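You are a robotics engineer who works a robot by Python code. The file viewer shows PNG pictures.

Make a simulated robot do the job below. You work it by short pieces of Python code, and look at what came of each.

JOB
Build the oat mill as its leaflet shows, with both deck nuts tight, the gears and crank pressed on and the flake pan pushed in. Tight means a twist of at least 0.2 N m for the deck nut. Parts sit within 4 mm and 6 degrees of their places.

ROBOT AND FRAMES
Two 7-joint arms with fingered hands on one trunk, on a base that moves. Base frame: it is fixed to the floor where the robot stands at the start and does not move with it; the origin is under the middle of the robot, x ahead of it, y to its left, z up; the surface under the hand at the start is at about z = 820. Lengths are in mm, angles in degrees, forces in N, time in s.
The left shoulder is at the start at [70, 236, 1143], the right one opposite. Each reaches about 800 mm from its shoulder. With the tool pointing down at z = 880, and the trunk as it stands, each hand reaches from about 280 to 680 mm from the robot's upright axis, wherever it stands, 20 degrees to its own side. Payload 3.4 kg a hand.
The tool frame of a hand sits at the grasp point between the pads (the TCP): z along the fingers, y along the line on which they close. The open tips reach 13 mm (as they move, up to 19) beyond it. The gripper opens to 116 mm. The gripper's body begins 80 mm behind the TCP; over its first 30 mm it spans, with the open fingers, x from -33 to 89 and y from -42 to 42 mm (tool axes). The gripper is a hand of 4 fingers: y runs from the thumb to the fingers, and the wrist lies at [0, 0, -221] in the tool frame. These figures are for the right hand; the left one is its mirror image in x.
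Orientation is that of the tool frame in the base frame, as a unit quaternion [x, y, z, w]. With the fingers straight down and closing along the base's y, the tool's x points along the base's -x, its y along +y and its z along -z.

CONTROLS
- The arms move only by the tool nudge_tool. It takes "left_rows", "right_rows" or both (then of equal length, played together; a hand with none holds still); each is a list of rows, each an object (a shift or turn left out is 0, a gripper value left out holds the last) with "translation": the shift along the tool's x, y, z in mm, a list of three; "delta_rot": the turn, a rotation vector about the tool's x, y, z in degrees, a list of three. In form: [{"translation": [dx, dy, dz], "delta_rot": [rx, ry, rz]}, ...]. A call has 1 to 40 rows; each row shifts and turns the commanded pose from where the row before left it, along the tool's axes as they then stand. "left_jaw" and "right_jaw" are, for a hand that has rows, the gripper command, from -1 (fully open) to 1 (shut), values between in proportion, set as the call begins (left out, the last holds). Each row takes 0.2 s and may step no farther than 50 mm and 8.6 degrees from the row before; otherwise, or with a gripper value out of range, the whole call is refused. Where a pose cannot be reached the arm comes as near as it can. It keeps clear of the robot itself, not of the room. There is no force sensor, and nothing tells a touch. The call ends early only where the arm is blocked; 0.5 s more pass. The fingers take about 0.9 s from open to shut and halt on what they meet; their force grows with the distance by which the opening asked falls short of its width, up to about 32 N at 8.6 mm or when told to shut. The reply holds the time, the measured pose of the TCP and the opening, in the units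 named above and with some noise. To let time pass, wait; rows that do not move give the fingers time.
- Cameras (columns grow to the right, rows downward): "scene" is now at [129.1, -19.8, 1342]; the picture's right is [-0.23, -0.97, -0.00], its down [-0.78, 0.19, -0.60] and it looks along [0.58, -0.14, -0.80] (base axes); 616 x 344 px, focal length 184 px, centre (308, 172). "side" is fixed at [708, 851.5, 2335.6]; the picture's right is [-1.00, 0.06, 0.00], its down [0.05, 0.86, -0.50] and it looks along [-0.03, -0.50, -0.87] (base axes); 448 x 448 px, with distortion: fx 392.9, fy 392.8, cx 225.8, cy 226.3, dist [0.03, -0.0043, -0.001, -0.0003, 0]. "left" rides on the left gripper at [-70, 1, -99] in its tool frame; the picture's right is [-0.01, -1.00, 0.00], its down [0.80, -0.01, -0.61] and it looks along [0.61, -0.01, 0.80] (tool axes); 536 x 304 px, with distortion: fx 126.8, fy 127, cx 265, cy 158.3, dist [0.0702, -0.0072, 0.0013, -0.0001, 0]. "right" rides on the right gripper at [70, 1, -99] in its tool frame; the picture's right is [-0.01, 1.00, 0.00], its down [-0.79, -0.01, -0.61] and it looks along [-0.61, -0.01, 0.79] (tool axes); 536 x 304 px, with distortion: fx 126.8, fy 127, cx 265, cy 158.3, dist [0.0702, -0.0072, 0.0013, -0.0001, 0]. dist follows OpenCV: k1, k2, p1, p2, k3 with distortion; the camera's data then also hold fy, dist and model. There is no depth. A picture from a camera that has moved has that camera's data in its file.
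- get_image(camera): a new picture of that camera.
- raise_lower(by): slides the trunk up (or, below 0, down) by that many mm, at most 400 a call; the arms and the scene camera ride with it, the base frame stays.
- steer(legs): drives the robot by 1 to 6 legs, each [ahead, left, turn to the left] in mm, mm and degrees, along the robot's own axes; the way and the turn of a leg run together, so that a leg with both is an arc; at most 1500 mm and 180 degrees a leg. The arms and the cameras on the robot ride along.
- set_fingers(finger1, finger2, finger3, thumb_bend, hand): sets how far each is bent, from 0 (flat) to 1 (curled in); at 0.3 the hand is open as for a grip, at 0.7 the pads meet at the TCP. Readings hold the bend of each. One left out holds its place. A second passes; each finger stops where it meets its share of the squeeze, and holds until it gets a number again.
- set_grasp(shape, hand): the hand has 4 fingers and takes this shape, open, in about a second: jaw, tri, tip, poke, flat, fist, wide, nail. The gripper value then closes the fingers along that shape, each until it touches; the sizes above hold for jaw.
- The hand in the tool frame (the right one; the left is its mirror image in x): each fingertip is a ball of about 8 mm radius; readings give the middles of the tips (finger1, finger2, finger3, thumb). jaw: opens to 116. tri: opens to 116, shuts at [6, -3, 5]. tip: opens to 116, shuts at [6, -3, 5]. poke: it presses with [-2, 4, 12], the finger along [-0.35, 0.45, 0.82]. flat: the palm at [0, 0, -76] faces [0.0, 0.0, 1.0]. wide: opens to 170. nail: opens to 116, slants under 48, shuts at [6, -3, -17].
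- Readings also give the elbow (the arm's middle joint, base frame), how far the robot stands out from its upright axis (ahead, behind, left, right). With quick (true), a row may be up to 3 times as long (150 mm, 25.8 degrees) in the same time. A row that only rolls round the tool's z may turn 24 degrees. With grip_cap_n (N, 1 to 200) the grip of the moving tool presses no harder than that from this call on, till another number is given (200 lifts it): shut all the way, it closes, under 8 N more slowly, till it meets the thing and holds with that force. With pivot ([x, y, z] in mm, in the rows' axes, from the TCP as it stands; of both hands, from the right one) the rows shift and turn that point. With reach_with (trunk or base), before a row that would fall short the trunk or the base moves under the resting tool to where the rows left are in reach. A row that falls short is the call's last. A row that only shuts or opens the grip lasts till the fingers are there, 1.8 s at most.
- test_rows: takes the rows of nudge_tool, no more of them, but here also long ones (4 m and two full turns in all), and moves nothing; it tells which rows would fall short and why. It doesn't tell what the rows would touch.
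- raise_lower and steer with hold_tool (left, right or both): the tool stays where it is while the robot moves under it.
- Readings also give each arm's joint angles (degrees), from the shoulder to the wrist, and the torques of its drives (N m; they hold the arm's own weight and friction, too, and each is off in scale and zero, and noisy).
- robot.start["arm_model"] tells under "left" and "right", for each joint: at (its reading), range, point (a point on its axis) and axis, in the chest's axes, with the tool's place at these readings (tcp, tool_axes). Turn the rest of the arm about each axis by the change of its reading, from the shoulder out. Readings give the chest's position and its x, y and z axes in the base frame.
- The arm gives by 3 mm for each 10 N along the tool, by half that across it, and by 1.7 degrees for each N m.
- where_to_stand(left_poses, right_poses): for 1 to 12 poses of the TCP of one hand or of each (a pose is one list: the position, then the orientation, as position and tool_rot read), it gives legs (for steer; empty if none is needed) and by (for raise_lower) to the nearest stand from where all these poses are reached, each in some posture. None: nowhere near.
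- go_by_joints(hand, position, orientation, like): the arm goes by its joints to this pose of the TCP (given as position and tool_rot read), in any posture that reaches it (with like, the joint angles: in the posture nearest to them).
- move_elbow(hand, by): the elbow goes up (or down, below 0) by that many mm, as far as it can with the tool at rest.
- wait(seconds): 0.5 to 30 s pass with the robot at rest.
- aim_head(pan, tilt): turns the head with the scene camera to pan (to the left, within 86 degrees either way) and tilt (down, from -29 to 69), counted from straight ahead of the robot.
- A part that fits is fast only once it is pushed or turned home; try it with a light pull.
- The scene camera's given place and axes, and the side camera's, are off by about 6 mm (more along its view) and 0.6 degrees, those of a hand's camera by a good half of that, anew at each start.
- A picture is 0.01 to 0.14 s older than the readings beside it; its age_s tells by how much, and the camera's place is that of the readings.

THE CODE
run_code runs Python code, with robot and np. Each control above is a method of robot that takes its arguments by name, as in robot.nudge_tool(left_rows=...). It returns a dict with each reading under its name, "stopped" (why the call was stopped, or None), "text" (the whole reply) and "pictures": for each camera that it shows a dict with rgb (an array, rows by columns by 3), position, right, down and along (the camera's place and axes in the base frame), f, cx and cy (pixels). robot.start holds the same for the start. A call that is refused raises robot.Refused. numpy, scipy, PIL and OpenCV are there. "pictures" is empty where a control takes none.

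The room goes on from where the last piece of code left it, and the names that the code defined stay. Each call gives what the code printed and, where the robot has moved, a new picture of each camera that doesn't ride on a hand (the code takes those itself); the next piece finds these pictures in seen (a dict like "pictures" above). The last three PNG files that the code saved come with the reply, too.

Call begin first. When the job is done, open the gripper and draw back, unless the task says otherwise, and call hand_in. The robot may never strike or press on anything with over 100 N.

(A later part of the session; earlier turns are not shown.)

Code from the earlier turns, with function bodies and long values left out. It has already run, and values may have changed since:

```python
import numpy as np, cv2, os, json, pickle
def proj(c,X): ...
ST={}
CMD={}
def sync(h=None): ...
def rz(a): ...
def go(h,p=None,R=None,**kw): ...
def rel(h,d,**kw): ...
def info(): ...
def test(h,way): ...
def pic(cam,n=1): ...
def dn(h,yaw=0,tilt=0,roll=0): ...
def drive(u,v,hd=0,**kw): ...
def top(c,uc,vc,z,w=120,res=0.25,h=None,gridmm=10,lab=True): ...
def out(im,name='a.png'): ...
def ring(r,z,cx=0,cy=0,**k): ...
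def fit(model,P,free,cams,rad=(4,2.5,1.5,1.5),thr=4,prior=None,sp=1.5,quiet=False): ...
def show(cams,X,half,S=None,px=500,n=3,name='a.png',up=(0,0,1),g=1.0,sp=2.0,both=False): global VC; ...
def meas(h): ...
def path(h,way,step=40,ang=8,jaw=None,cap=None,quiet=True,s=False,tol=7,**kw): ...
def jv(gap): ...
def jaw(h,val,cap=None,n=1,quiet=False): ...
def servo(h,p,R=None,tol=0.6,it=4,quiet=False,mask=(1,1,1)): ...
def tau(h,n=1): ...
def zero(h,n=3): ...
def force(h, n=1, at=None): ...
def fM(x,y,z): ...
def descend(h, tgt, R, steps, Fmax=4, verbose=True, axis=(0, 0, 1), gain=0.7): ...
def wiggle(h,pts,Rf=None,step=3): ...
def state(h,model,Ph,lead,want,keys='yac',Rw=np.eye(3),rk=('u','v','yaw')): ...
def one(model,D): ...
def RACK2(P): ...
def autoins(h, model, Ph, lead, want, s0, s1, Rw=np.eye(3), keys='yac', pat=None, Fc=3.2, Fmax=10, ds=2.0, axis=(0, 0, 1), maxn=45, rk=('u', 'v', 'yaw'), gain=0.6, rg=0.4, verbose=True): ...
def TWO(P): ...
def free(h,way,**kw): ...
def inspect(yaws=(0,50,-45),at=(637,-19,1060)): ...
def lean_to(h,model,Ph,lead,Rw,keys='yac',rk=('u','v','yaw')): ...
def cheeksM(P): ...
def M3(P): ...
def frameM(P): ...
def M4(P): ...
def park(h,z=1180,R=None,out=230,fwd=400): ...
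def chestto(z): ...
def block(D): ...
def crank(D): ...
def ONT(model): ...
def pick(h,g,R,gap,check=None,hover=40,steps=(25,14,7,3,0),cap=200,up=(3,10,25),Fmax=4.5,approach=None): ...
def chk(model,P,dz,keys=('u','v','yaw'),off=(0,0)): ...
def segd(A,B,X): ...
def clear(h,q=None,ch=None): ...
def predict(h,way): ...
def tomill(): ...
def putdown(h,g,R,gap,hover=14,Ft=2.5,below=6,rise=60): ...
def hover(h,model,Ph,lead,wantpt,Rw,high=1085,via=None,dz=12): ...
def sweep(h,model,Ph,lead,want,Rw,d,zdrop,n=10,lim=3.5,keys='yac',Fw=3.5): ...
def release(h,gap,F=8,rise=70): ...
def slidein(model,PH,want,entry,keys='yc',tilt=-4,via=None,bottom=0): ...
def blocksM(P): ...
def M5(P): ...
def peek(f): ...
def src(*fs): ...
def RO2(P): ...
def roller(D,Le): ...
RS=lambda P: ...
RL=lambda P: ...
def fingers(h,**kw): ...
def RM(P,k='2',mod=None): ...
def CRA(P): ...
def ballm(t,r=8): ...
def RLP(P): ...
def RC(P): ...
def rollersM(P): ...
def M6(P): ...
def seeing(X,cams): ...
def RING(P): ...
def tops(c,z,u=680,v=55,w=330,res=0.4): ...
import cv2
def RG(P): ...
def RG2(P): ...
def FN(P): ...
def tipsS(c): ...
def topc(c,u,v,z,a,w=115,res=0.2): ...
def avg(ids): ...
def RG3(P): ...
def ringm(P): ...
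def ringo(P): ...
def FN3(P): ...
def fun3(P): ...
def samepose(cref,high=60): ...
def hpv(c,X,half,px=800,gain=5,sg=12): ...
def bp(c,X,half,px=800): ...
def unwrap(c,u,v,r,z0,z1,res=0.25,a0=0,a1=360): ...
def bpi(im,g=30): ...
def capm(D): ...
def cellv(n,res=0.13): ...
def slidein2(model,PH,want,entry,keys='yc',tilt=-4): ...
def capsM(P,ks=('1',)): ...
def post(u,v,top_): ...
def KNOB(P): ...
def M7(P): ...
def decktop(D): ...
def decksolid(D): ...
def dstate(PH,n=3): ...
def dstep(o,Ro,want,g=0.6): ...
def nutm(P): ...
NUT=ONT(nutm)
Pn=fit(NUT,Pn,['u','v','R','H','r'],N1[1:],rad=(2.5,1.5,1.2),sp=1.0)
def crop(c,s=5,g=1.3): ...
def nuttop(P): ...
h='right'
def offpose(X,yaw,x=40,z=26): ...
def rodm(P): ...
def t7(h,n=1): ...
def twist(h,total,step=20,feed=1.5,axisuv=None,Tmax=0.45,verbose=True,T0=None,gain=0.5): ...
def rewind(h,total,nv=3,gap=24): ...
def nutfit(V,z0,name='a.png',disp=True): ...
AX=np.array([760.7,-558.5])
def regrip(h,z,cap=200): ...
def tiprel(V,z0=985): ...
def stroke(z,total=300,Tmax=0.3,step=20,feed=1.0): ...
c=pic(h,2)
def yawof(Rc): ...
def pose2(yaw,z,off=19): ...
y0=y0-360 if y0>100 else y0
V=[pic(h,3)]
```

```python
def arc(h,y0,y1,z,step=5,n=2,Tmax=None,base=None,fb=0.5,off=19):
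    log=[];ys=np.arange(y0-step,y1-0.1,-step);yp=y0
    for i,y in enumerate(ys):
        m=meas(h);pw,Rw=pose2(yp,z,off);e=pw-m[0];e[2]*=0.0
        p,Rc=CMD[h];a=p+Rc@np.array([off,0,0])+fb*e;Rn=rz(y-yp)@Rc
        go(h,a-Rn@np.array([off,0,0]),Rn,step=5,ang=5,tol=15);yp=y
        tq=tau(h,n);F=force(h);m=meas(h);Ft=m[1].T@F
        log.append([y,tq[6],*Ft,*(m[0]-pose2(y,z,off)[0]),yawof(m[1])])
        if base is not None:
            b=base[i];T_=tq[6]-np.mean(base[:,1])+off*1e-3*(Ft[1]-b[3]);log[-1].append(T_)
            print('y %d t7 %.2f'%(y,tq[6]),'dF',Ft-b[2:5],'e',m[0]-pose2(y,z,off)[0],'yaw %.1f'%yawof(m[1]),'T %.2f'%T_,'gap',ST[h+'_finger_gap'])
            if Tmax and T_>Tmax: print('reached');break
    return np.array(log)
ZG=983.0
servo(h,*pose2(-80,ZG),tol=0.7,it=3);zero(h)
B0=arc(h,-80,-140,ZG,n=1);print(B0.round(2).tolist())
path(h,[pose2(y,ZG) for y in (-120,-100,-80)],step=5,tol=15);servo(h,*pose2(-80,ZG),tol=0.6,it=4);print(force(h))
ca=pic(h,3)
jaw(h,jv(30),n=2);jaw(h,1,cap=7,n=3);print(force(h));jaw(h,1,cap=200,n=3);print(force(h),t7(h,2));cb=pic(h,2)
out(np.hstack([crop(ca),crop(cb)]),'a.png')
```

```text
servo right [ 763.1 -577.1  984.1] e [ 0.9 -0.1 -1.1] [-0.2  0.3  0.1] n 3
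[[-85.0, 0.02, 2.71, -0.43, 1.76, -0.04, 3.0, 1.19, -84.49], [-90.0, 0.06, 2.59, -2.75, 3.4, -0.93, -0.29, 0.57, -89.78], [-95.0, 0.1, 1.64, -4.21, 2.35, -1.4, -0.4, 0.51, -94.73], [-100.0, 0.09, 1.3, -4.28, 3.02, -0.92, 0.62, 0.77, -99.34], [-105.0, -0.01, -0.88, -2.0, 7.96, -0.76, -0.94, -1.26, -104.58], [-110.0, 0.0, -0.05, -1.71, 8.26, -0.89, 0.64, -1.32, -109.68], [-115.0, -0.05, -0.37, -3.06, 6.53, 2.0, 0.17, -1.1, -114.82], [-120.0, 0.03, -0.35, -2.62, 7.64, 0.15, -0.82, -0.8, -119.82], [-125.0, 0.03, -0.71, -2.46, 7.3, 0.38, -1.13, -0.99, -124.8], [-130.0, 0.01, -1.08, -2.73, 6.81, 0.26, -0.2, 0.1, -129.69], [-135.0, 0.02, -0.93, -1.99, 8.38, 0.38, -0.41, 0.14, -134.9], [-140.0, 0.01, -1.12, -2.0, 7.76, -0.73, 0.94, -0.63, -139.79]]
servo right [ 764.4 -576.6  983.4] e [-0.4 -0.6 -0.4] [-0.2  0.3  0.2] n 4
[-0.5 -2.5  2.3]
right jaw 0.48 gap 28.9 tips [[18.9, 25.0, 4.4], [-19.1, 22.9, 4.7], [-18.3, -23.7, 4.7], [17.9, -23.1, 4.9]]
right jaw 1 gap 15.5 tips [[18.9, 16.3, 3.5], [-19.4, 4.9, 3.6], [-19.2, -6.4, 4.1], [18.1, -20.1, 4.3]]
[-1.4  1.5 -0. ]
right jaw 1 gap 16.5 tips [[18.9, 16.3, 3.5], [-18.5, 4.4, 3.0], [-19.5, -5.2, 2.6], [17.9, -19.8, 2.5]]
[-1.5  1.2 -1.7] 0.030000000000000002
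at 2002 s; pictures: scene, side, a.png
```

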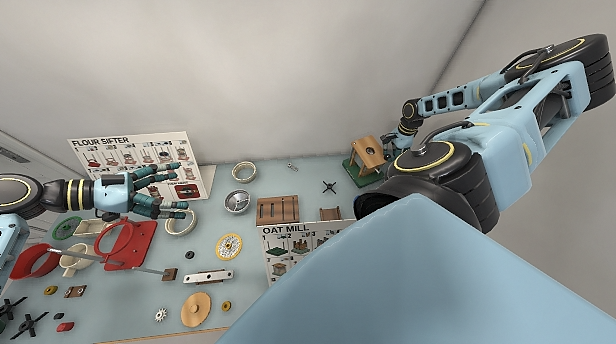

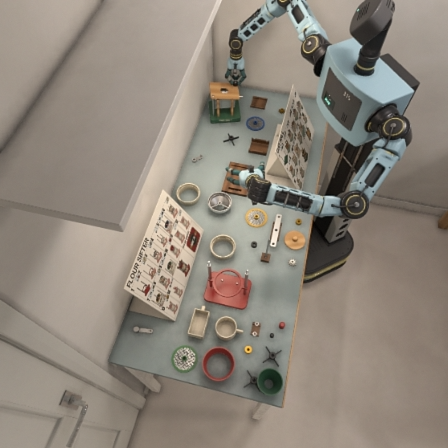

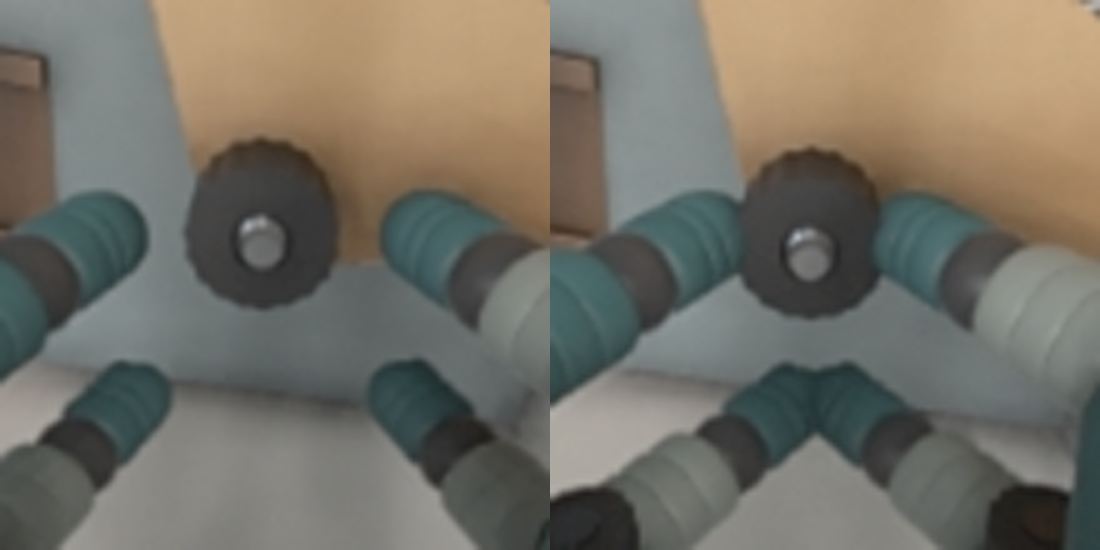

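```python
def knurl(c,z0=981.5):
    mdl=lambda P:[ring(13.0,z0,P['u'],P['v'])]
    P=fit(mdl,dict(u=AX[0],v=AX[1]),['u','v'],[c],rad=(2.5,1.5,1.2),sp=1.0,quiet=True)
    th=np.radians(np.arange(0,360,1.0));g=c['rgb'].astype(np.float32).mean(2);vals=[]
    for r in (12.4,13.0,13.6):
        X=np.c_[P['u']+r*np.cos(th),P['v']+r*np.sin(th),np.full_like(th,z0)];uv=np.array(proj(c,X))[:,:2].astype(np.float32)
        vals.append(cv2.remap(g,uv[:,0][None],uv[:,1][None],cv2.INTER_CUBIC)[0])
    s=np.mean(vals,0);from scipy.ndimage import gaussian_filter1d as gf
    s=s-gf(s,9,mode='wrap');return th,s,P
th,s,P=knurl(ca);print([(k,round(abs((s*np.exp(1j*k*th)).mean()),2)) for k in range(14,28)])
Bz=np.zeros((40,9));Bz[:,1]=0.03;Ft0=meas(h)[1].T@force(h,2);Bz[:,2:5]=0
print(Ft0)
L=arc(h,-80,-110,ZG,step=5,n=2,Tmax=0.36,base=Bz,fb=0.3);cc=pic(h,3)
out(np.hstack([crop(cb),crop(cc)]),'a.png');print(ST['right_fingertips'])
```

```text
[(14, np.float64(0.26)), (15, np.float64(0.31)), (16, np.float64(0.41)), (17, np.float64(1.05)), (18, np.float64(1.29)), (19, np.float64(0.81)), (20, np.float64(0.14)), (21, np.float64(0.41)), (22, np.float64(0.09)), (23, np.float64(0.16)), (24, np.float64(0.09)), (25, np.float64(0.08)), (26, np.float64(0.09)), (27, np.float64(0.12))]
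[ 1.1 -1.6  1.2]
y -85 t7 0.09 dF [ 4.  -0.2 -0.4] e [ 0.1  1.8 -0.6] yaw -84.6 T 0.05 gap 16.2
y -90 t7 0.18 dF [5.5 1.9 1. ] e [ 0.8  2.2 -2. ] yaw -89.3 T 0.19 gap 16.4
y -95 t7 0.13 dF [ 8.7 -0.1  1.2] e [ 0.3  4.5 -0.4] yaw -94.3 T 0.10 gap 16.4
y -100 t7 0.23 dF [12.2 -0.1  2.8] e [ 1.5  4.3 -1.4] yaw -99.1 T 0.20 gap 16.7
y -105 t7 0.28 dF [14.7  1.2  3. ] e [ 2.2  5.2 -1.7] yaw -104.0 T 0.27 gap 16.3
y -110 t7 0.12 dF [16.9 -0.4  2.7] e [ 2.2  4.2 -2. ] yaw -109.2 T 0.08 gap 16.3
[[18.3, 16.4, 4.1], [-18.5, 4.4, 3.0], [-19.5, -5.2, 2.6], [19.8, -18.0, 2.4]]
at 2010 s; pictures: scene, side, a.png
```

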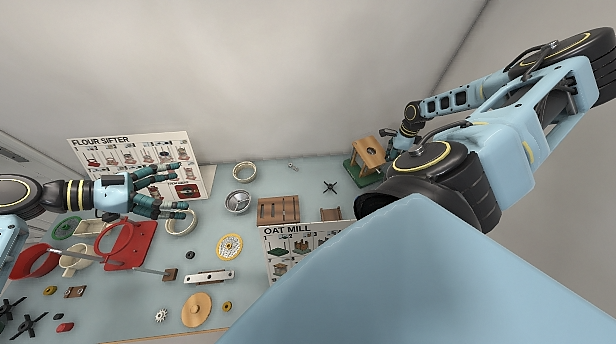

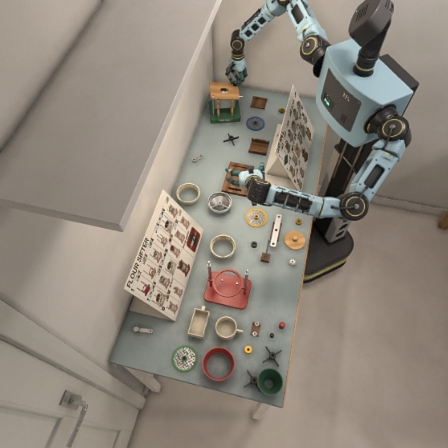

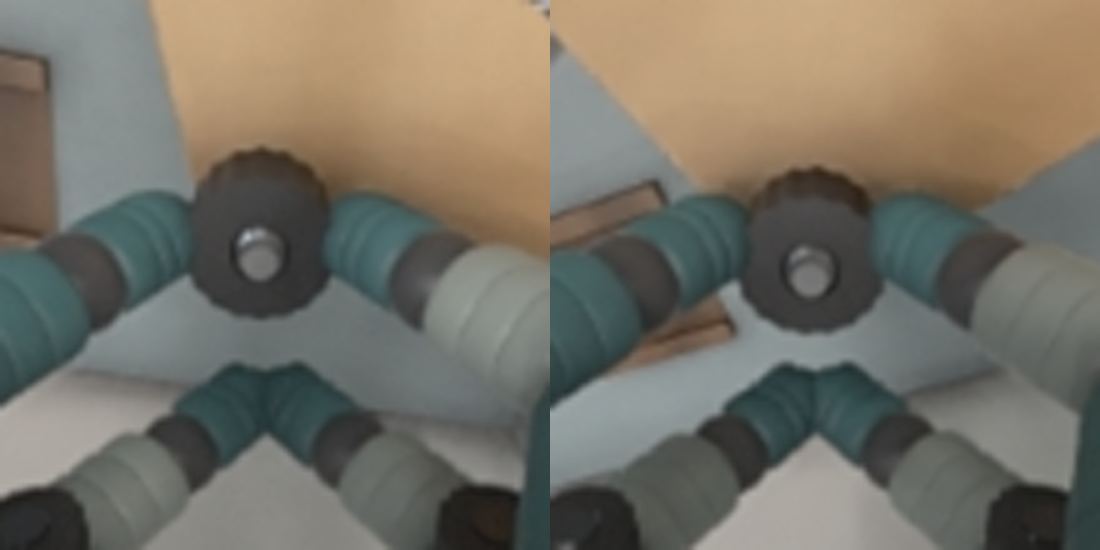

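```python
jaw(h,jv(40),cap=200,n=2);rel(h,(0,0,5),step=3,tol=15);print(force(h),meas(h)[0]-pose2(-110,ZG)[0]);sync(h)
servo(h,*pose2(-110,990),tol=0.8,it=3)
cd=pic(h,3)
for c in (ca,cd):
    th,s,P=knurl(c);z=(s*np.exp(1j*18*th)).mean();print(P,abs(z),np.degrees(np.angle(z))/18)
show([ca,cd],[AX[0],AX[1],978],22,S=[ring(13.1,981.5,*AX)],px=600,n=2,name='a.png',up=(1,0,0),g=1.3)
```

```text
right jaw 0.31 gap 40.3 tips [[18.9, 27.9, 4.7], [-18.9, 28.4, 5.1], [-19.5, -27.5, 3.7], [19.4, -27.8, 5.0]]
[-2.3  1.1 -8.2] [-0.7 -3.2  0.9]
servo right [ 753.5 -576.3  990.6] e [ 0.7 -0.  -0.6] [ 0.1 -0.1 -0.1] n 3
{'u': 761.3563232061764, 'v': -558.2597433334786} 1.2867049345304047 -9.867311412021959
{'u': 759.9106313008665, 'v': -558.679009334105} 1.581859632705312 -4.457742551813786
at 2014 s; pictures: scene, side, a.png
```

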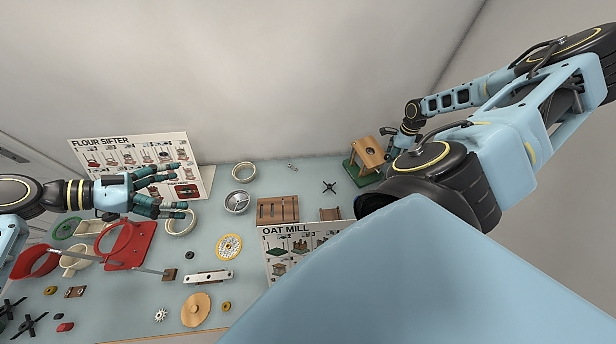

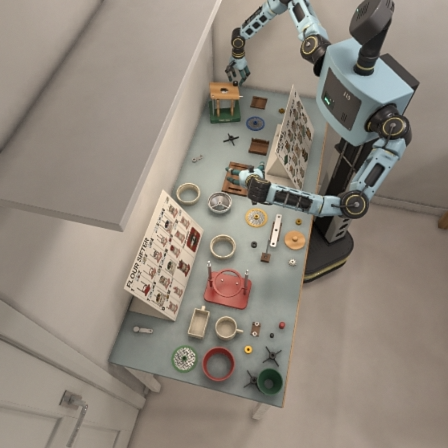

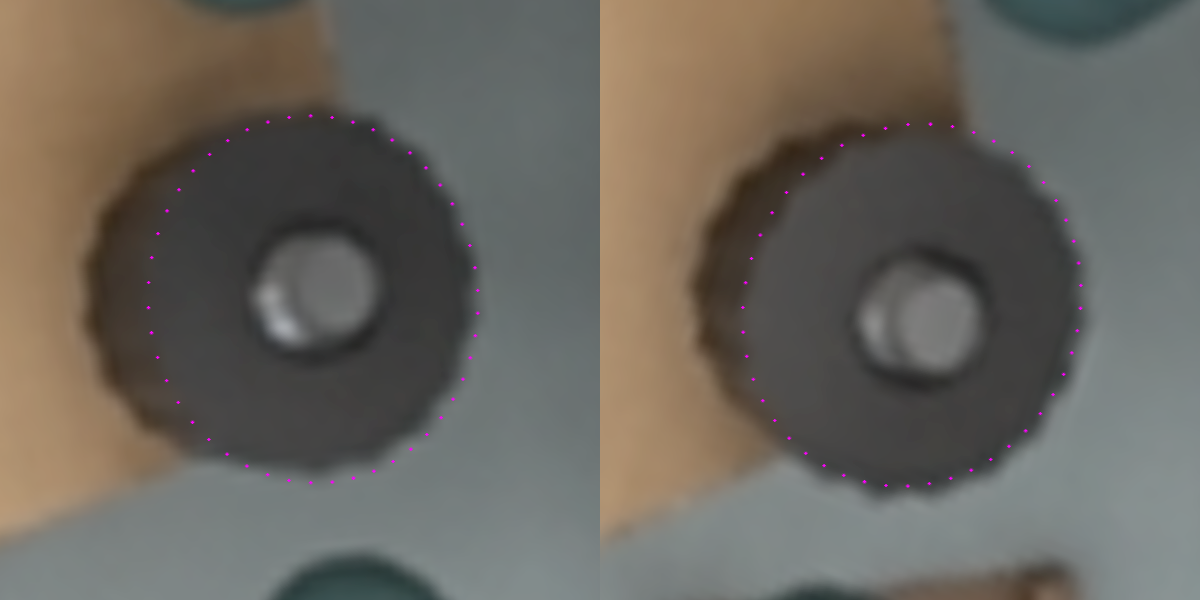

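```python
def nutrel(c,z0=981.5):
    th,s,P=knurl(c,z0);z=(s*np.exp(1j*18*th)).mean();X=np.array([P['u'],P['v'],z0]);p,R=c['tcp']
    return R.T@(X-p),np.degrees(np.angle(z))/18,X
def pinch(h,y0,total=20,step=2.5,z=983.6,off=19.3,Fx=9,n=3,Tmax=0.42):
    servo(h,*pose2(y0,z+4,off),tol=0.7,it=3,quiet=True);descend(h,*pose2(y0,z,off),[1.5,0],Fmax=50,verbose=False)
    for i in range(3):
        c=pic(h,2);r,ph,X=nutrel(c);e=np.array([r[0]-off,r[1],0])
        if np.linalg.norm(e)<0.6: break
        rel(h,0.7*(c['tcp'][1]@e),step=2,tol=15)
    print('start rel',r,'phase %.1f'%ph,'z %.1f'%c['tcp'][0][2]);zero(h)
    jaw(h,jv(30),n=1,quiet=True);jaw(h,1,cap=7,n=2,quiet=True);jaw(h,1,cap=200,n=2,quiet=True);print('tips',ST[h+'_fingertips'])
    log=[];y=0
    while y<total-0.01:
        p,Rc=CMD[h];a=p+Rc@np.array([off,0,0]);Rn=rz(-step)@Rc
        go(h,a-Rn@np.array([off,0,0]),Rn,step=5,ang=5,tol=15);y+=step
        tq=tau(h,n);c=pic(h,1);Ft=c['tcp'][1].T@force(h);T_=tq[6]-0.03+off*1e-3*Ft[1];r,ph2,X=nutrel(c)
        print('%.1f t7 %.2f T %.2f'%(y,tq[6],T_),'F',Ft,'rel',r,'ph %.1f'%ph2);log.append((y,tq[6],T_))
        if abs(Ft[0])>Fx or T_>Tmax: break
    jaw(h,jv(38),cap=200,n=2,quiet=True);rel(h,(0,0,4),step=3,tol=15);c=pic(h,3);print('end phase %.1f'%nutrel(c)[1]);sync(h)
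    return np.array(log)
L=pinch(h,-110)
```

```text
start rel [19.6  0.2  1.2] phase -4.2 z 982.8
tips [[18.7, 18.5, 2.9], [-18.5, 3.8, 2.7], [-19.5, -4.3, 2.4], [18.5, -18.2, 2.6]]
2.5 t7 0.05 T -0.01 F [-0.5 -1.4  0.5] rel [19.2  0.6  0.5] ph -6.5
5.0 t7 0.07 T 0.01 F [-1.  -1.5  0.4] rel [18.7  0.5  1.1] ph -5.9
7.5 t7 0.09 T 0.03 F [-1.3 -1.5  1.3] rel [18.3  0.5  1.8] ph -7.2
10.0 t7 0.10 T 0.05 F [-1.  -1.1  1.3] rel [18.8  0.4  0.4] ph -9.4
12.5 t7 0.13 T 0.07 F [-1.  -1.7  1. ] rel [18.7  0.3  0.5] ph -9.7
15.0 t7 0.15 T 0.09 F [-0.6 -1.6  3.3] rel [19.1  0.3  0.7] ph 7.1
17.5 t7 0.15 T 0.08 F [ 0.5 -1.8  3.4] rel [18.3  0.3  1.9] ph 5.7
20.0 t7 0.19 T 0.11 F [-0.5 -2.8  3.4] rel [18.4  0.1  1.5] ph 2.2
end phase 4.6
at 2038 s; pictures: scene, side
```

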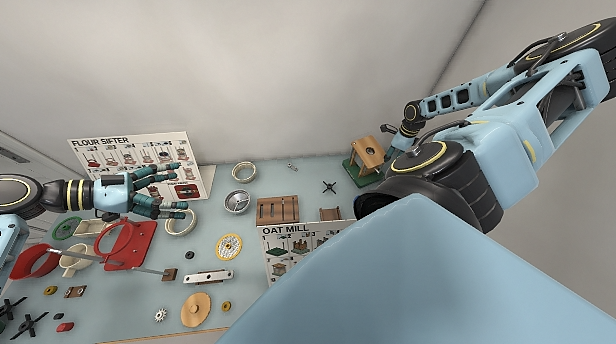

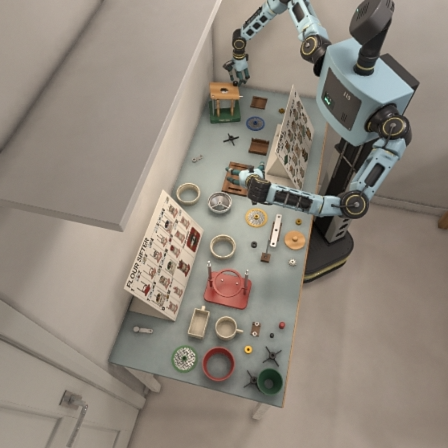

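```python
L=pinch(h,-95,total=60,step=4,Tmax=0.36)
```

```text
start rel [19.6 -0.2  2.5] phase 3.3 z 984.0
tips [[19.2, 17.7, 3.8], [-19.3, 6.0, 2.9], [-19.4, -2.4, 3.4], [19.1, -18.0, 4.6]]
4.0 t7 0.08 T 0.04 F [ 0.5 -0.3  2.1] rel [19.7  1.2  1.1] ph 2.1
8.0 t7 0.10 T 0.09 F [1.1 0.6 2.1] rel [19.2  1.3  1.5] ph -0.3
12.0 t7 0.12 T 0.10 F [2.7 0.1 3.4] rel [19.3  1.3  1.9] ph -3.7
16.0 t7 0.13 T 0.10 F [ 0.9 -0.1  3.9] rel [19.6  1.2  1.8] ph -8.7
20.0 t7 0.21 T 0.12 F [ 0.7 -3.1  4.4] rel [19.5  0.8  1.9] ph 7.9
24.0 t7 0.22 T 0.12 F [ 0.  -3.4  2.8] rel [19.5  0.7  1.8] ph 4.2
28.0 t7 0.21 T 0.12 F [ 0.2 -3.3  4.9] rel [20.   0.6  1. ] ph -0.6
32.0 t7 0.23 T 0.13 F [ 1.  -3.5  5.3] rel [19.7  0.5  1.6] ph -3.7
36.0 t7 0.26 T 0.16 F [ 0.9 -3.3  5.5] rel [19.8  0.4  1.6] ph -8.6
40.0 t7 0.32 T 0.21 F [ 0.6 -4.3  5.6] rel [19.8  0.2  1.5] ph 6.5
44.0 t7 0.30 T 0.20 F [ 0.5 -3.8  4.2] rel [19.5  0.2  1.7] ph 5.1
48.0 t7 0.25 T 0.15 F [ 0.1 -3.4  5.7] rel [19.3  0.1  2.2] ph 0.8
52.0 t7 0.27 T 0.21 F [-0.9 -1.3  3.1] rel [19.7  0.1  1. ] ph 0.3
56.0 t7 0.30 T 0.21 F [ 0.4 -3.   3.3] rel [19.6  0.1  1.3] ph 7.7
60.0 t7 0.28 T 0.20 F [-1.2 -2.6  3.3] rel [19.4  0.1  1.5] ph -8.7
end phase -5.6
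at 2075 s; pictures: scene, side
```

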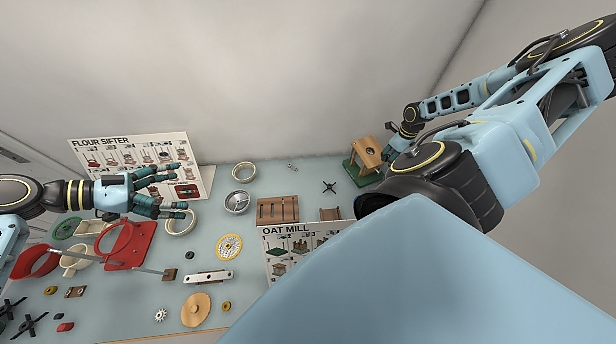

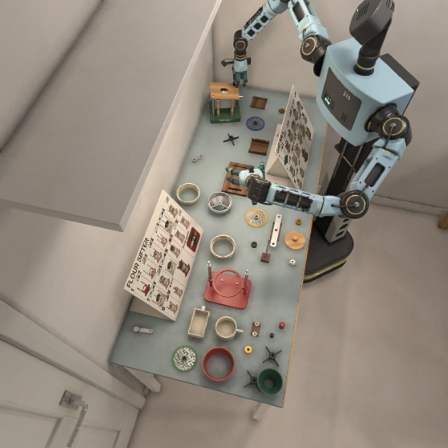

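```python
L=pinch(h,-95,total=64,step=4,Tmax=0.38,z=983.3)
```

```text
start rel [19.2  0.2  2.9] phase -5.9 z 984.4
tips [[19.3, 18.5, 4.8], [-19.6, 3.8, 4.4], [-19.0, -4.9, 3.2], [19.0, -16.5, 4.7]]
4.0 t7 0.22 T 0.15 F [ 0.6 -2.1  4. ] rel [19.   0.6  2.3] ph -6.2
8.0 t7 0.28 T 0.20 F [ 0.6 -2.7  3.7] rel [19.1  0.6  2. ] ph -9.7
12.0 t7 0.29 T 0.21 F [ 0.1 -2.8  4.1] rel [19.6  0.5  1.1] ph 7.1
16.0 t7 0.34 T 0.27 F [ 0.2 -2.4  4.1] rel [19.1  0.5  2.2] ph 4.1
20.0 t7 0.17 T 0.09 F [-3.4 -2.4  3.5] rel [21.3  0.2  1.9] ph 0.8
24.0 t7 0.19 T 0.11 F [-4.6 -2.2  3.5] rel [21.7  0.   1.4] ph 3.1
28.0 t7 0.23 T 0.16 F [-5.5 -1.9  4. ] rel [22.2 -0.   1.6] ph 3.2
32.0 t7 0.35 T 0.29 F [-7.9 -1.7  4.1] rel [22.7  0.1  2.6] ph -1.0
36.0 t7 0.40 T 0.30 F [-7.9 -3.6  4.5] rel [23.1 -0.4  2.4] ph -2.7
40.0 t7 0.32 T 0.25 F [-7.8 -1.9  4.7] rel [23.4 -0.3  2.1] ph -7.7
44.0 t7 0.35 T 0.28 F [-7.1 -1.9  4.6] rel [23.6 -0.3  1.7] ph 5.8
48.0 t7 0.34 T 0.30 F [-6.9 -0.8  4.4] rel [23.9 -0.3  1.1] ph 4.4
52.0 t7 0.38 T 0.29 F [-7.3 -3.2  4.6] rel [23.6 -0.4  1.7] ph -0.1
56.0 t7 0.17 T 0.09 F [-12.2  -3.    3.6] rel [26.1 -1.1  2.2] ph -8.7
end phase 3.3
at 2110 s; pictures: scene, side
```

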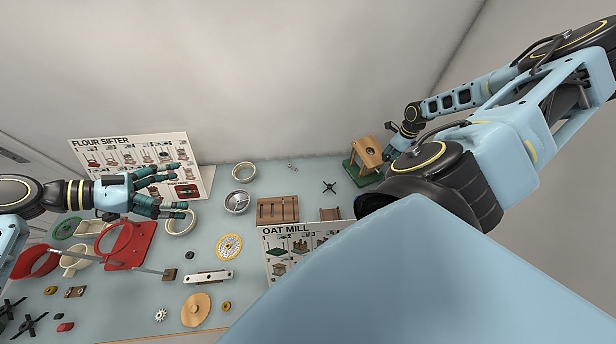

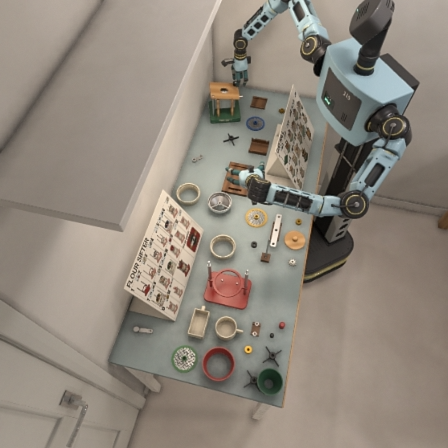

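```python
L=pinch(h,-105,total=36,step=3,Tmax=0.40,z=982.8,off=19.0,Fx=8)
```

```text
start rel [19.5  0.1  1.5] phase 1.4 z 982.9
tips [[19.2, 17.0, 4.9], [-18.5, 5.5, 3.9], [-18.9, -4.1, 4.5], [18.0, -18.5, 3.2]]
3.0 t7 0.05 T 0.04 F [-3.7  0.9  1.8] rel [21.4 -0.2  0.6] ph 1.7
6.0 t7 0.18 T 0.13 F [-5.  -0.7  0.5] rel [21.6 -0.5  0.4] ph -0.7
9.0 t7 0.18 T 0.18 F [-6.8  1.2  2.4] rel [22.3 -0.5 -0.4] ph -1.0
12.0 t7 0.25 T 0.22 F [-5.4 -0.   2.6] rel [22.5 -0.7 -0. ] ph -2.0
15.0 t7 0.32 T 0.31 F [-7.   0.9  2.4] rel [23.7 -0.7 -0.7] ph -0.7
18.0 t7 0.33 T 0.35 F [-8.9  2.4  2.5] rel [23.2 -0.6  0.1] ph -2.5
end phase -4.4
at 2134 s; pictures: scene, side
```

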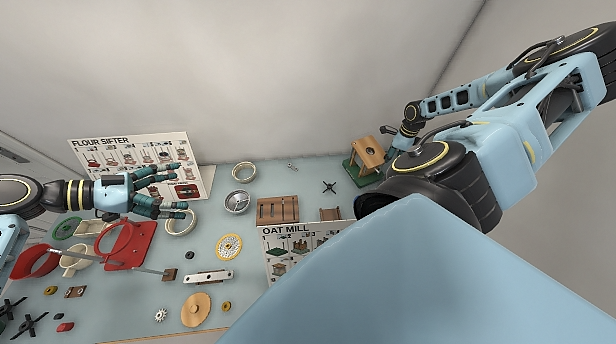

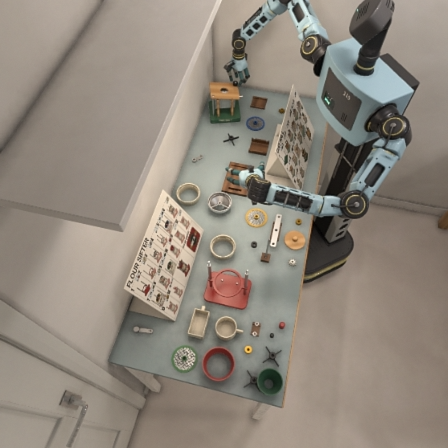

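```python
AXA=AX.copy()
sync(h);p=CMD[h][0];free(h,[(p+[0,0,30],None)],step=10)
free(h,[(np.array([770,-500,1070.]),dn(h,-50)),(np.array([740,-380,1120.]),dn(h,0))]);jaw(h,jv(24),quiet=True)
park('right',1200);free('left',[(np.array([430,180,1230.]),None)]);park('left',1200)
drive(60,-150,40);drive(50,270,10);info()
w=[(np.array([500,200,1150.]),dn(h,0)),(np.array([520,237,1000.]),dn(h,0))];predict(h,w);print(test(h,w))
```

```text
base [  56.7 -153.1   39.8]
base [ 46.  272.6   9.6]
base [ 46.  272.6   9.6] chest z 1368.6 travel [-875.0, 65.0] t 2156.6
left [ 408.9  555.7 1199.2] z [-0.003, -0.003, -1.0] x [0.987, 0.159, -0.004] elbow [ 198.8  759.9 1326.8] q [70.1, 58.9, -57.8, 121.4, 89.1, -107.9, -30.9] gap 116.2 jaw
right [ 482.6  106.2 1200.2] z [-0.001, 0.004, -1.0] x [-0.987, -0.163, 0.0] elbow [ 340.7 -146.2 1320.4] q [66.3, 60.0, -53.4, 121.9, 88.1, -109.1, -32.2] gap 23.8 jaw
predict True [ 56.  32. -73.  95.  61. -90. -22.] {'up': 124, 'el': 109, 'fore': 132, 'hand': 89, 'cam': 102, 'wall': 460}
every row is in reach
True
at 2157 s; pictures: scene, side
```

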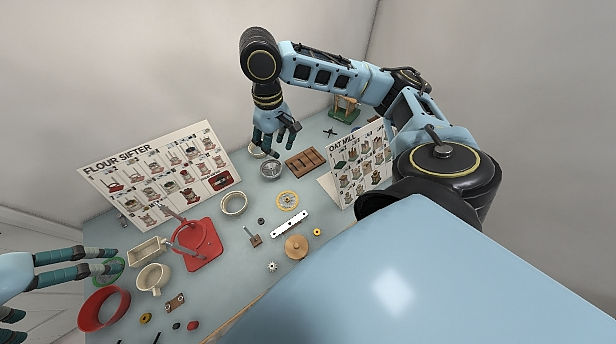

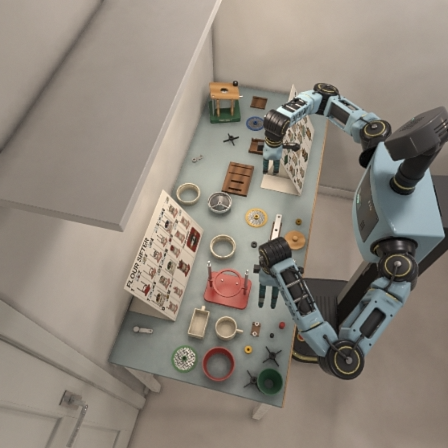

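```python
free(h,[(np.array([500,200,1150.]),dn(h,20)),(np.array([520,237,1030.]),dn(h,50))]);N2=[pic(h,3)]
out(top(N2[0],470,250,828,w=130,res=0.28),'a.png')
for yw in (0,25,50,70,90):
    print(yw,end=' ');predict(h,[(np.array([493,237,1000.]),dn(h,yw)),(np.array([493,237,835.]),dn(h,yw))])
```

```text
0 predict True [ 45.  24. -84.  75.  53. -68. -25.] {'up': 111, 'el': 96, 'fore': 57, 'hand': 31, 'cam': 27, 'wall': 457}
25 predict True [ 47.  25. -86.  75.  54. -67. -49.] {'up': 111, 'el': 96, 'fore': 57, 'hand': 31, 'cam': 57, 'wall': 458}
50 predict True [ 48.  25. -89.  75.  56. -66. -73.] {'up': 112, 'el': 97, 'fore': 57, 'hand': 31, 'cam': 84, 'wall': 459}
70 predict True [ 50.  25. -91.  75.  57. -65. -92.] {'up': 113, 'el': 98, 'fore': 57, 'hand': 31, 'cam': 102, 'wall': 458}
90 predict True [  51.   25.  -93.   75.   58.  -64. -112.] {'up': 113, 'el': 98, 'fore': 57, 'hand': 31, 'cam': 116, 'wall': 455}
at 2159 s; pictures: scene, side, a.png
```

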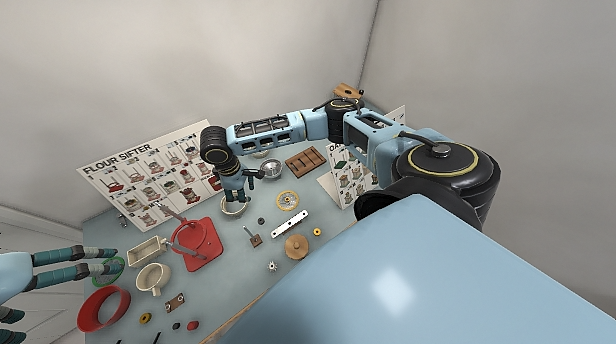

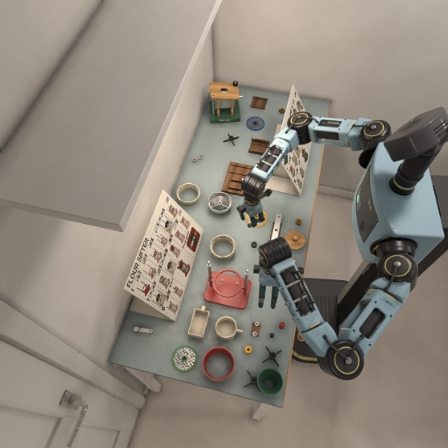

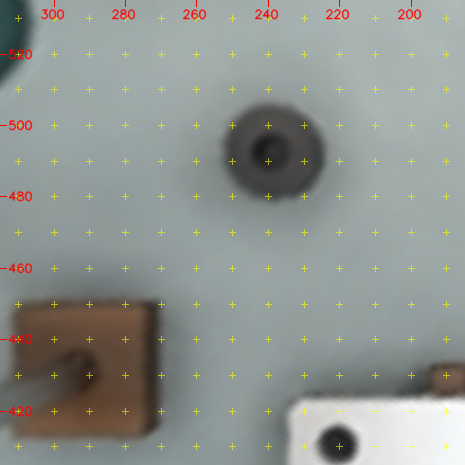

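```python
R=dn(h,100);g=np.array([492.5,238,835.2])
free(h,[(np.array([500,232,1020.]),R),(g+[4,-3,120],R)]);N2.append(pic(h,3));print(clear(h))
free(h,[(g+[0,0,40],R)],step=15);servo(h,g+[0,0,28],R,tol=0.8);zero(h)
c=pic(h,3);P2=dict(Pn);P2.update(u=g[0],v=g[1],H=13.2);P2=fit(NUT,P2,['u','v'],[c],rad=(3,2,1.2),sp=1.0);g[:2]=P2['u'],P2['v']
fit(NUT,P2,['u','v','R','H','r'],N2[1:]+[c],rad=(2,1.5,1.2),sp=1.0)
ok=descend(h,g,R,[18,10,5,2.5,1,0],Fmax=3.8)
c=pic(h,2);print(ok)
out(cv2.resize(c['rgb'],None,fx=3,fy=3,interpolation=cv2.INTER_CUBIC),'a.png')
```

```text
{'up': 130, 'el': 115, 'fore': 134, 'hand': 46, 'cam': 139, 'wall': 463}
servo right [491.7 238.7 864. ] e [ 0.8 -0.7 -0.8] [-0.1 -0.3 -0.1] n 4
fit u=492.0(0.2) v=238.4(0.2) n 130 med 0.08
fit u=492.0(0.2) v=238.3(0.5) R=13.1(0.3) H=13.2(1.2) r=4.3(0.2) n 271 med 0.07
 s 18 e [-0.2 -0.4 18.4] F [-0.4 -0.7  2.1]
 s 10 e [-0.1  1.  10. ] F [-0.1 -0.   0.3]
 s 5 e [ 1.2 -0.8  4.8] F [-0.3 -0.7  2.4]
 s 2.5 e [-0.5 -0.   0.8] F [-0.3 -0.7  2.7]
 s 1 e [-0.5  0.1  0.7] F [ 0.2  0.3 -0.8]
 s 0 e [-0.2 -0.1  1.1] F [-0.1  0.2  0.6]
True
at 2171 s; pictures: scene, side, a.png
```

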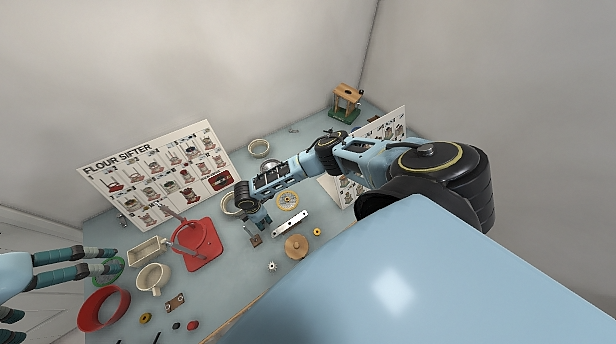

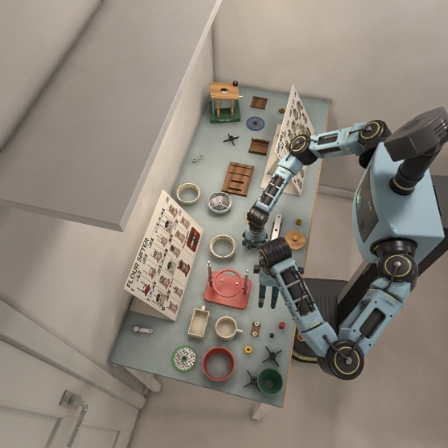

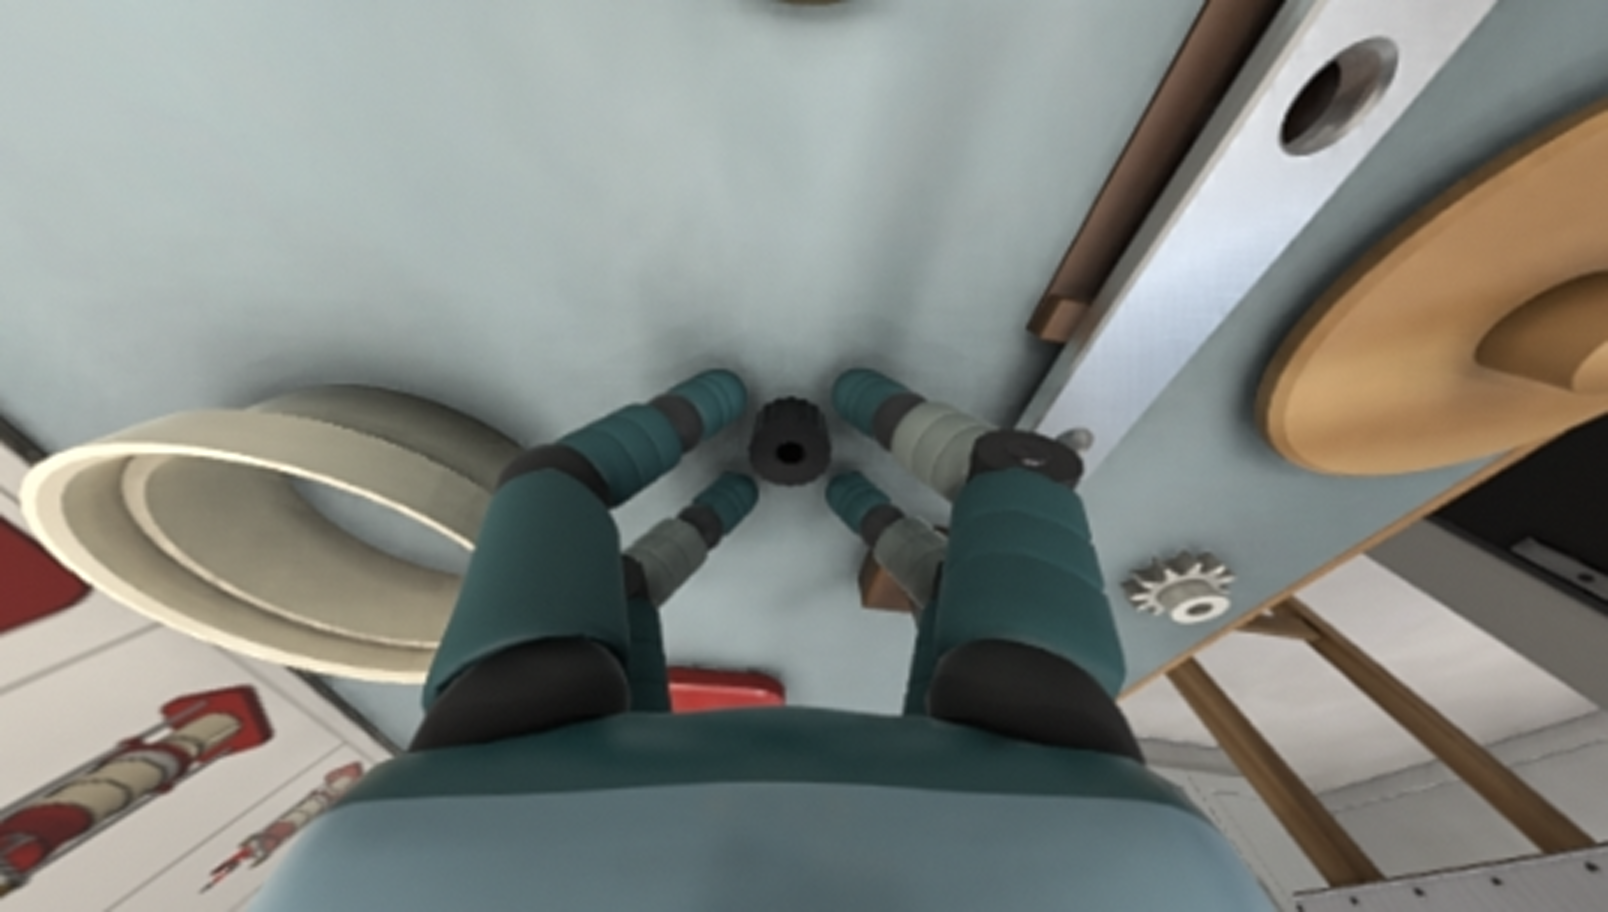

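```python
rel(h,(0,0,-1.4),step=2);print(meas(h)[0],force(h))
jaw(h,jv(12),n=2);jaw(h,1,cap=7,n=3);jaw(h,1,cap=200,n=3);m=meas(h);print(m[0]);cb=pic(h,2)
descend(h,m[0],R,[3,8,20],Fmax=8,verbose=False);cc=pic(h,2)
free(h,[(np.array([494,236,1030.]),R)],step=25);cd=pic(h,2)
out(np.hstack([crop(c) for c in (cb,cc,cd)]),'a.png')
```

```text
[491.8 238.  835.7] [-0.1 -0.7  2.1]
right jaw 0.79 gap 12.4 tips [[19.3, 14.8, 5.0], [-19.1, 14.1, 4.5], [-18.9, -14.6, 5.2], [19.0, -13.5, 4.9]]
right jaw 1 gap 0.0 tips [[19.0, 4.9, 3.8], [-18.6, 5.1, 4.3], [-18.8, -6.4, 4.2], [19.4, -5.4, 4.0]]
right jaw 1 gap 0.0 tips [[18.8, 2.3, 3.1], [-18.9, 3.5, 2.9], [-18.8, -4.0, 2.9], [19.4, -3.3, 1.6]]
[491.9 237.9 835.5]
at 2179 s; pictures: scene, side, a.png
```

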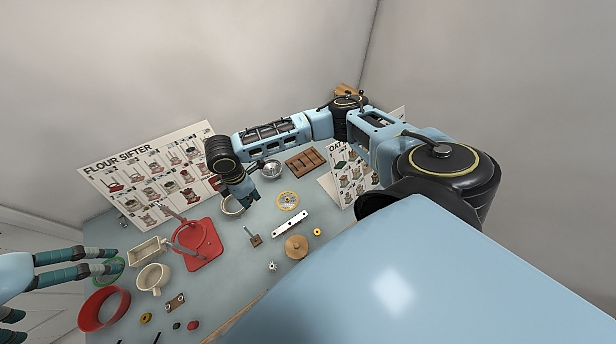

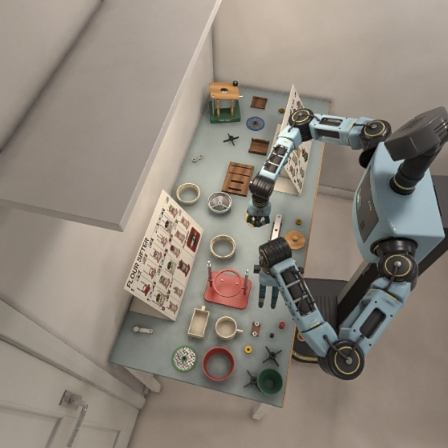

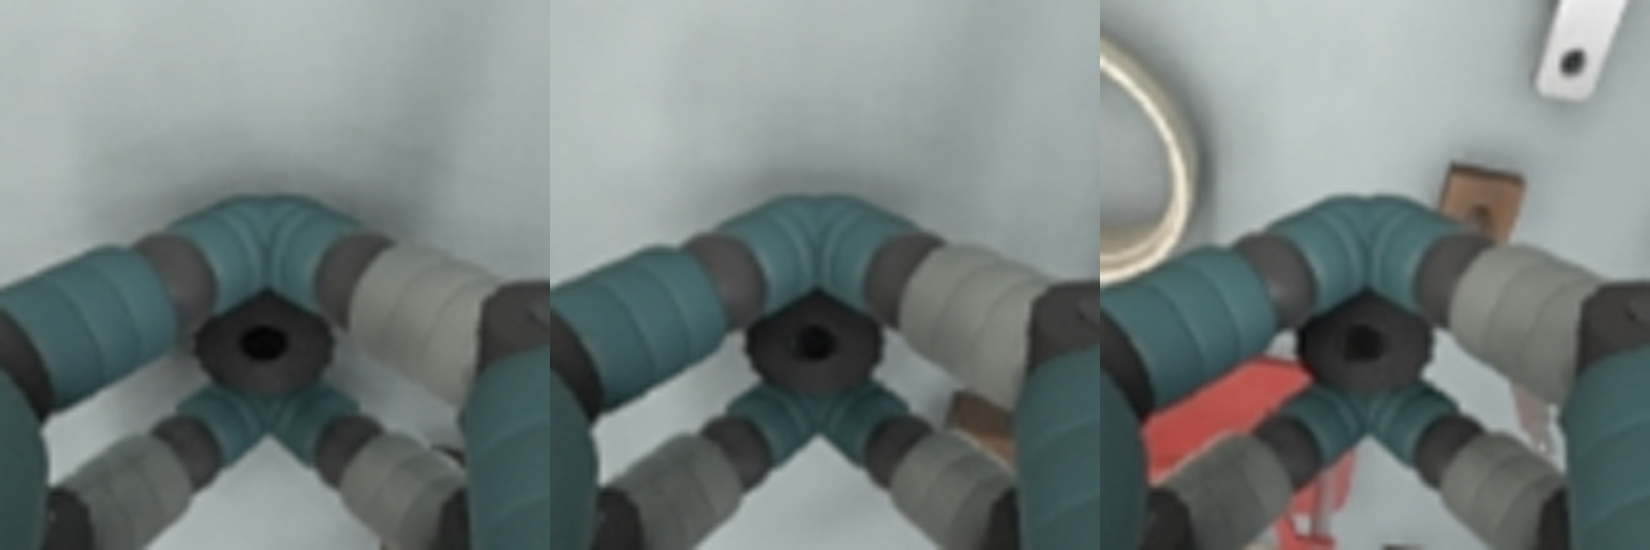

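```python
free(h,[(np.array([500,200,1150.]),dn(h,30))]);park('right',1200);drive(60,-150,40);drive(197,-216,40);info()
RB=np.array(fM(-42,60,134.5));print(RB)
w=[(np.array([760,-330,1100.]),dn(h,20)),(RB+[-30,0,60],dn(h,0))]
predict(h,w);print(test(h,w))
for yw in (-115,100):
    predict(h,w+[(RB+[0,0,10],dn(h,y)) for y in np.linspace(0,yw,6)])
```

```text
base [  65.1 -154.6   39.9]
base [ 192.9 -216.1   40. ]
base [ 192.9 -216.1   40. ] chest z 1367.3 travel [-874.0, 66.0] t 2190.9
left [ 358.3  213.4 1199.7] z [-0.002, -0.001, -1.0] x [0.768, 0.64, -0.002] elbow [  76.   283.3 1330.2] q [70.3, 58.8, -57.6, 121.4, 89.2, -108.1, -30.8] gap 116.2 jaw
right [ 643.9 -133.6 1201.8] z [-0.003, -0.004, -1.0] x [-0.764, -0.645, 0.004] elbow [ 666.1 -426.8 1336.1] q [73.4, 61.2, -61.0, 122.7, 90.9, -106.3, -30.4] gap 0.0 jaw
[ 847.2 -440.3  984.5]
predict True [ 53. 100. -77.  93.  95. -66. -58.] {'up': 215, 'el': 234, 'fore': 259, 'hand': 212, 'cam': 211, 'wall': 86}
every row is in reach
True
predict True [ 51.  90. -79.  79.  96. -62.  53.] {'up': 215, 'el': 227, 'fore': 250, 'hand': 212, 'cam': 211, 'wall': 86}
predict True [  51.   90.  -79.   79.   96.  -62. -162.] {'up': 215, 'el': 227, 'fore': 250, 'hand': 212, 'cam': 211, 'wall': 86}
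at 2191 s; pictures: scene, side
```

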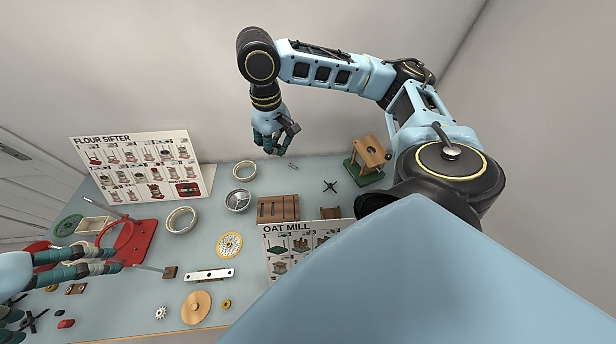

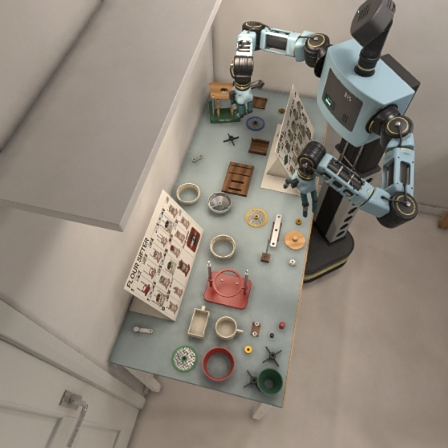

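```python
free(h,w);RV=[]
for yw in (-90,90):
    p_,R_=offpose(RB,yw,z=30)
    free(h,[(RB+[-15,0,45],dn(h,0)),(p_+[-10,0,5],R_),(p_,R_)],step=15);RV.append(pic(h,3));print(ST['right_joint angles'],RV[-1]['tcp'][0])
PRB=dict(u=RB[0],v=RB[1],zt=984.8,r=3.9)
def rodtip(P): return [ring(P['r'],P['zt'],P['u'],P['v'])]
show(RV,RB-[0,0,6],20,S=rodm(PRB),px=450,n=2,name='a.png',both=True,g=1.1,up=(1,0,0))
out(top(RV[1],890,-440,820.6,w=90,res=0.25),'b.png')
```

```text
[45.0, 96.2, -73.6, 79.7, 100.7, -63.0, 21.3] [ 844.8 -480.9 1015.3]
[43.6, 89.2, -65.6, 84.7, 91.3, -68.1, -144.6] [ 848.4 -402.2 1015. ]
at 2204 s; pictures: scene, side, a.png, b.png
```

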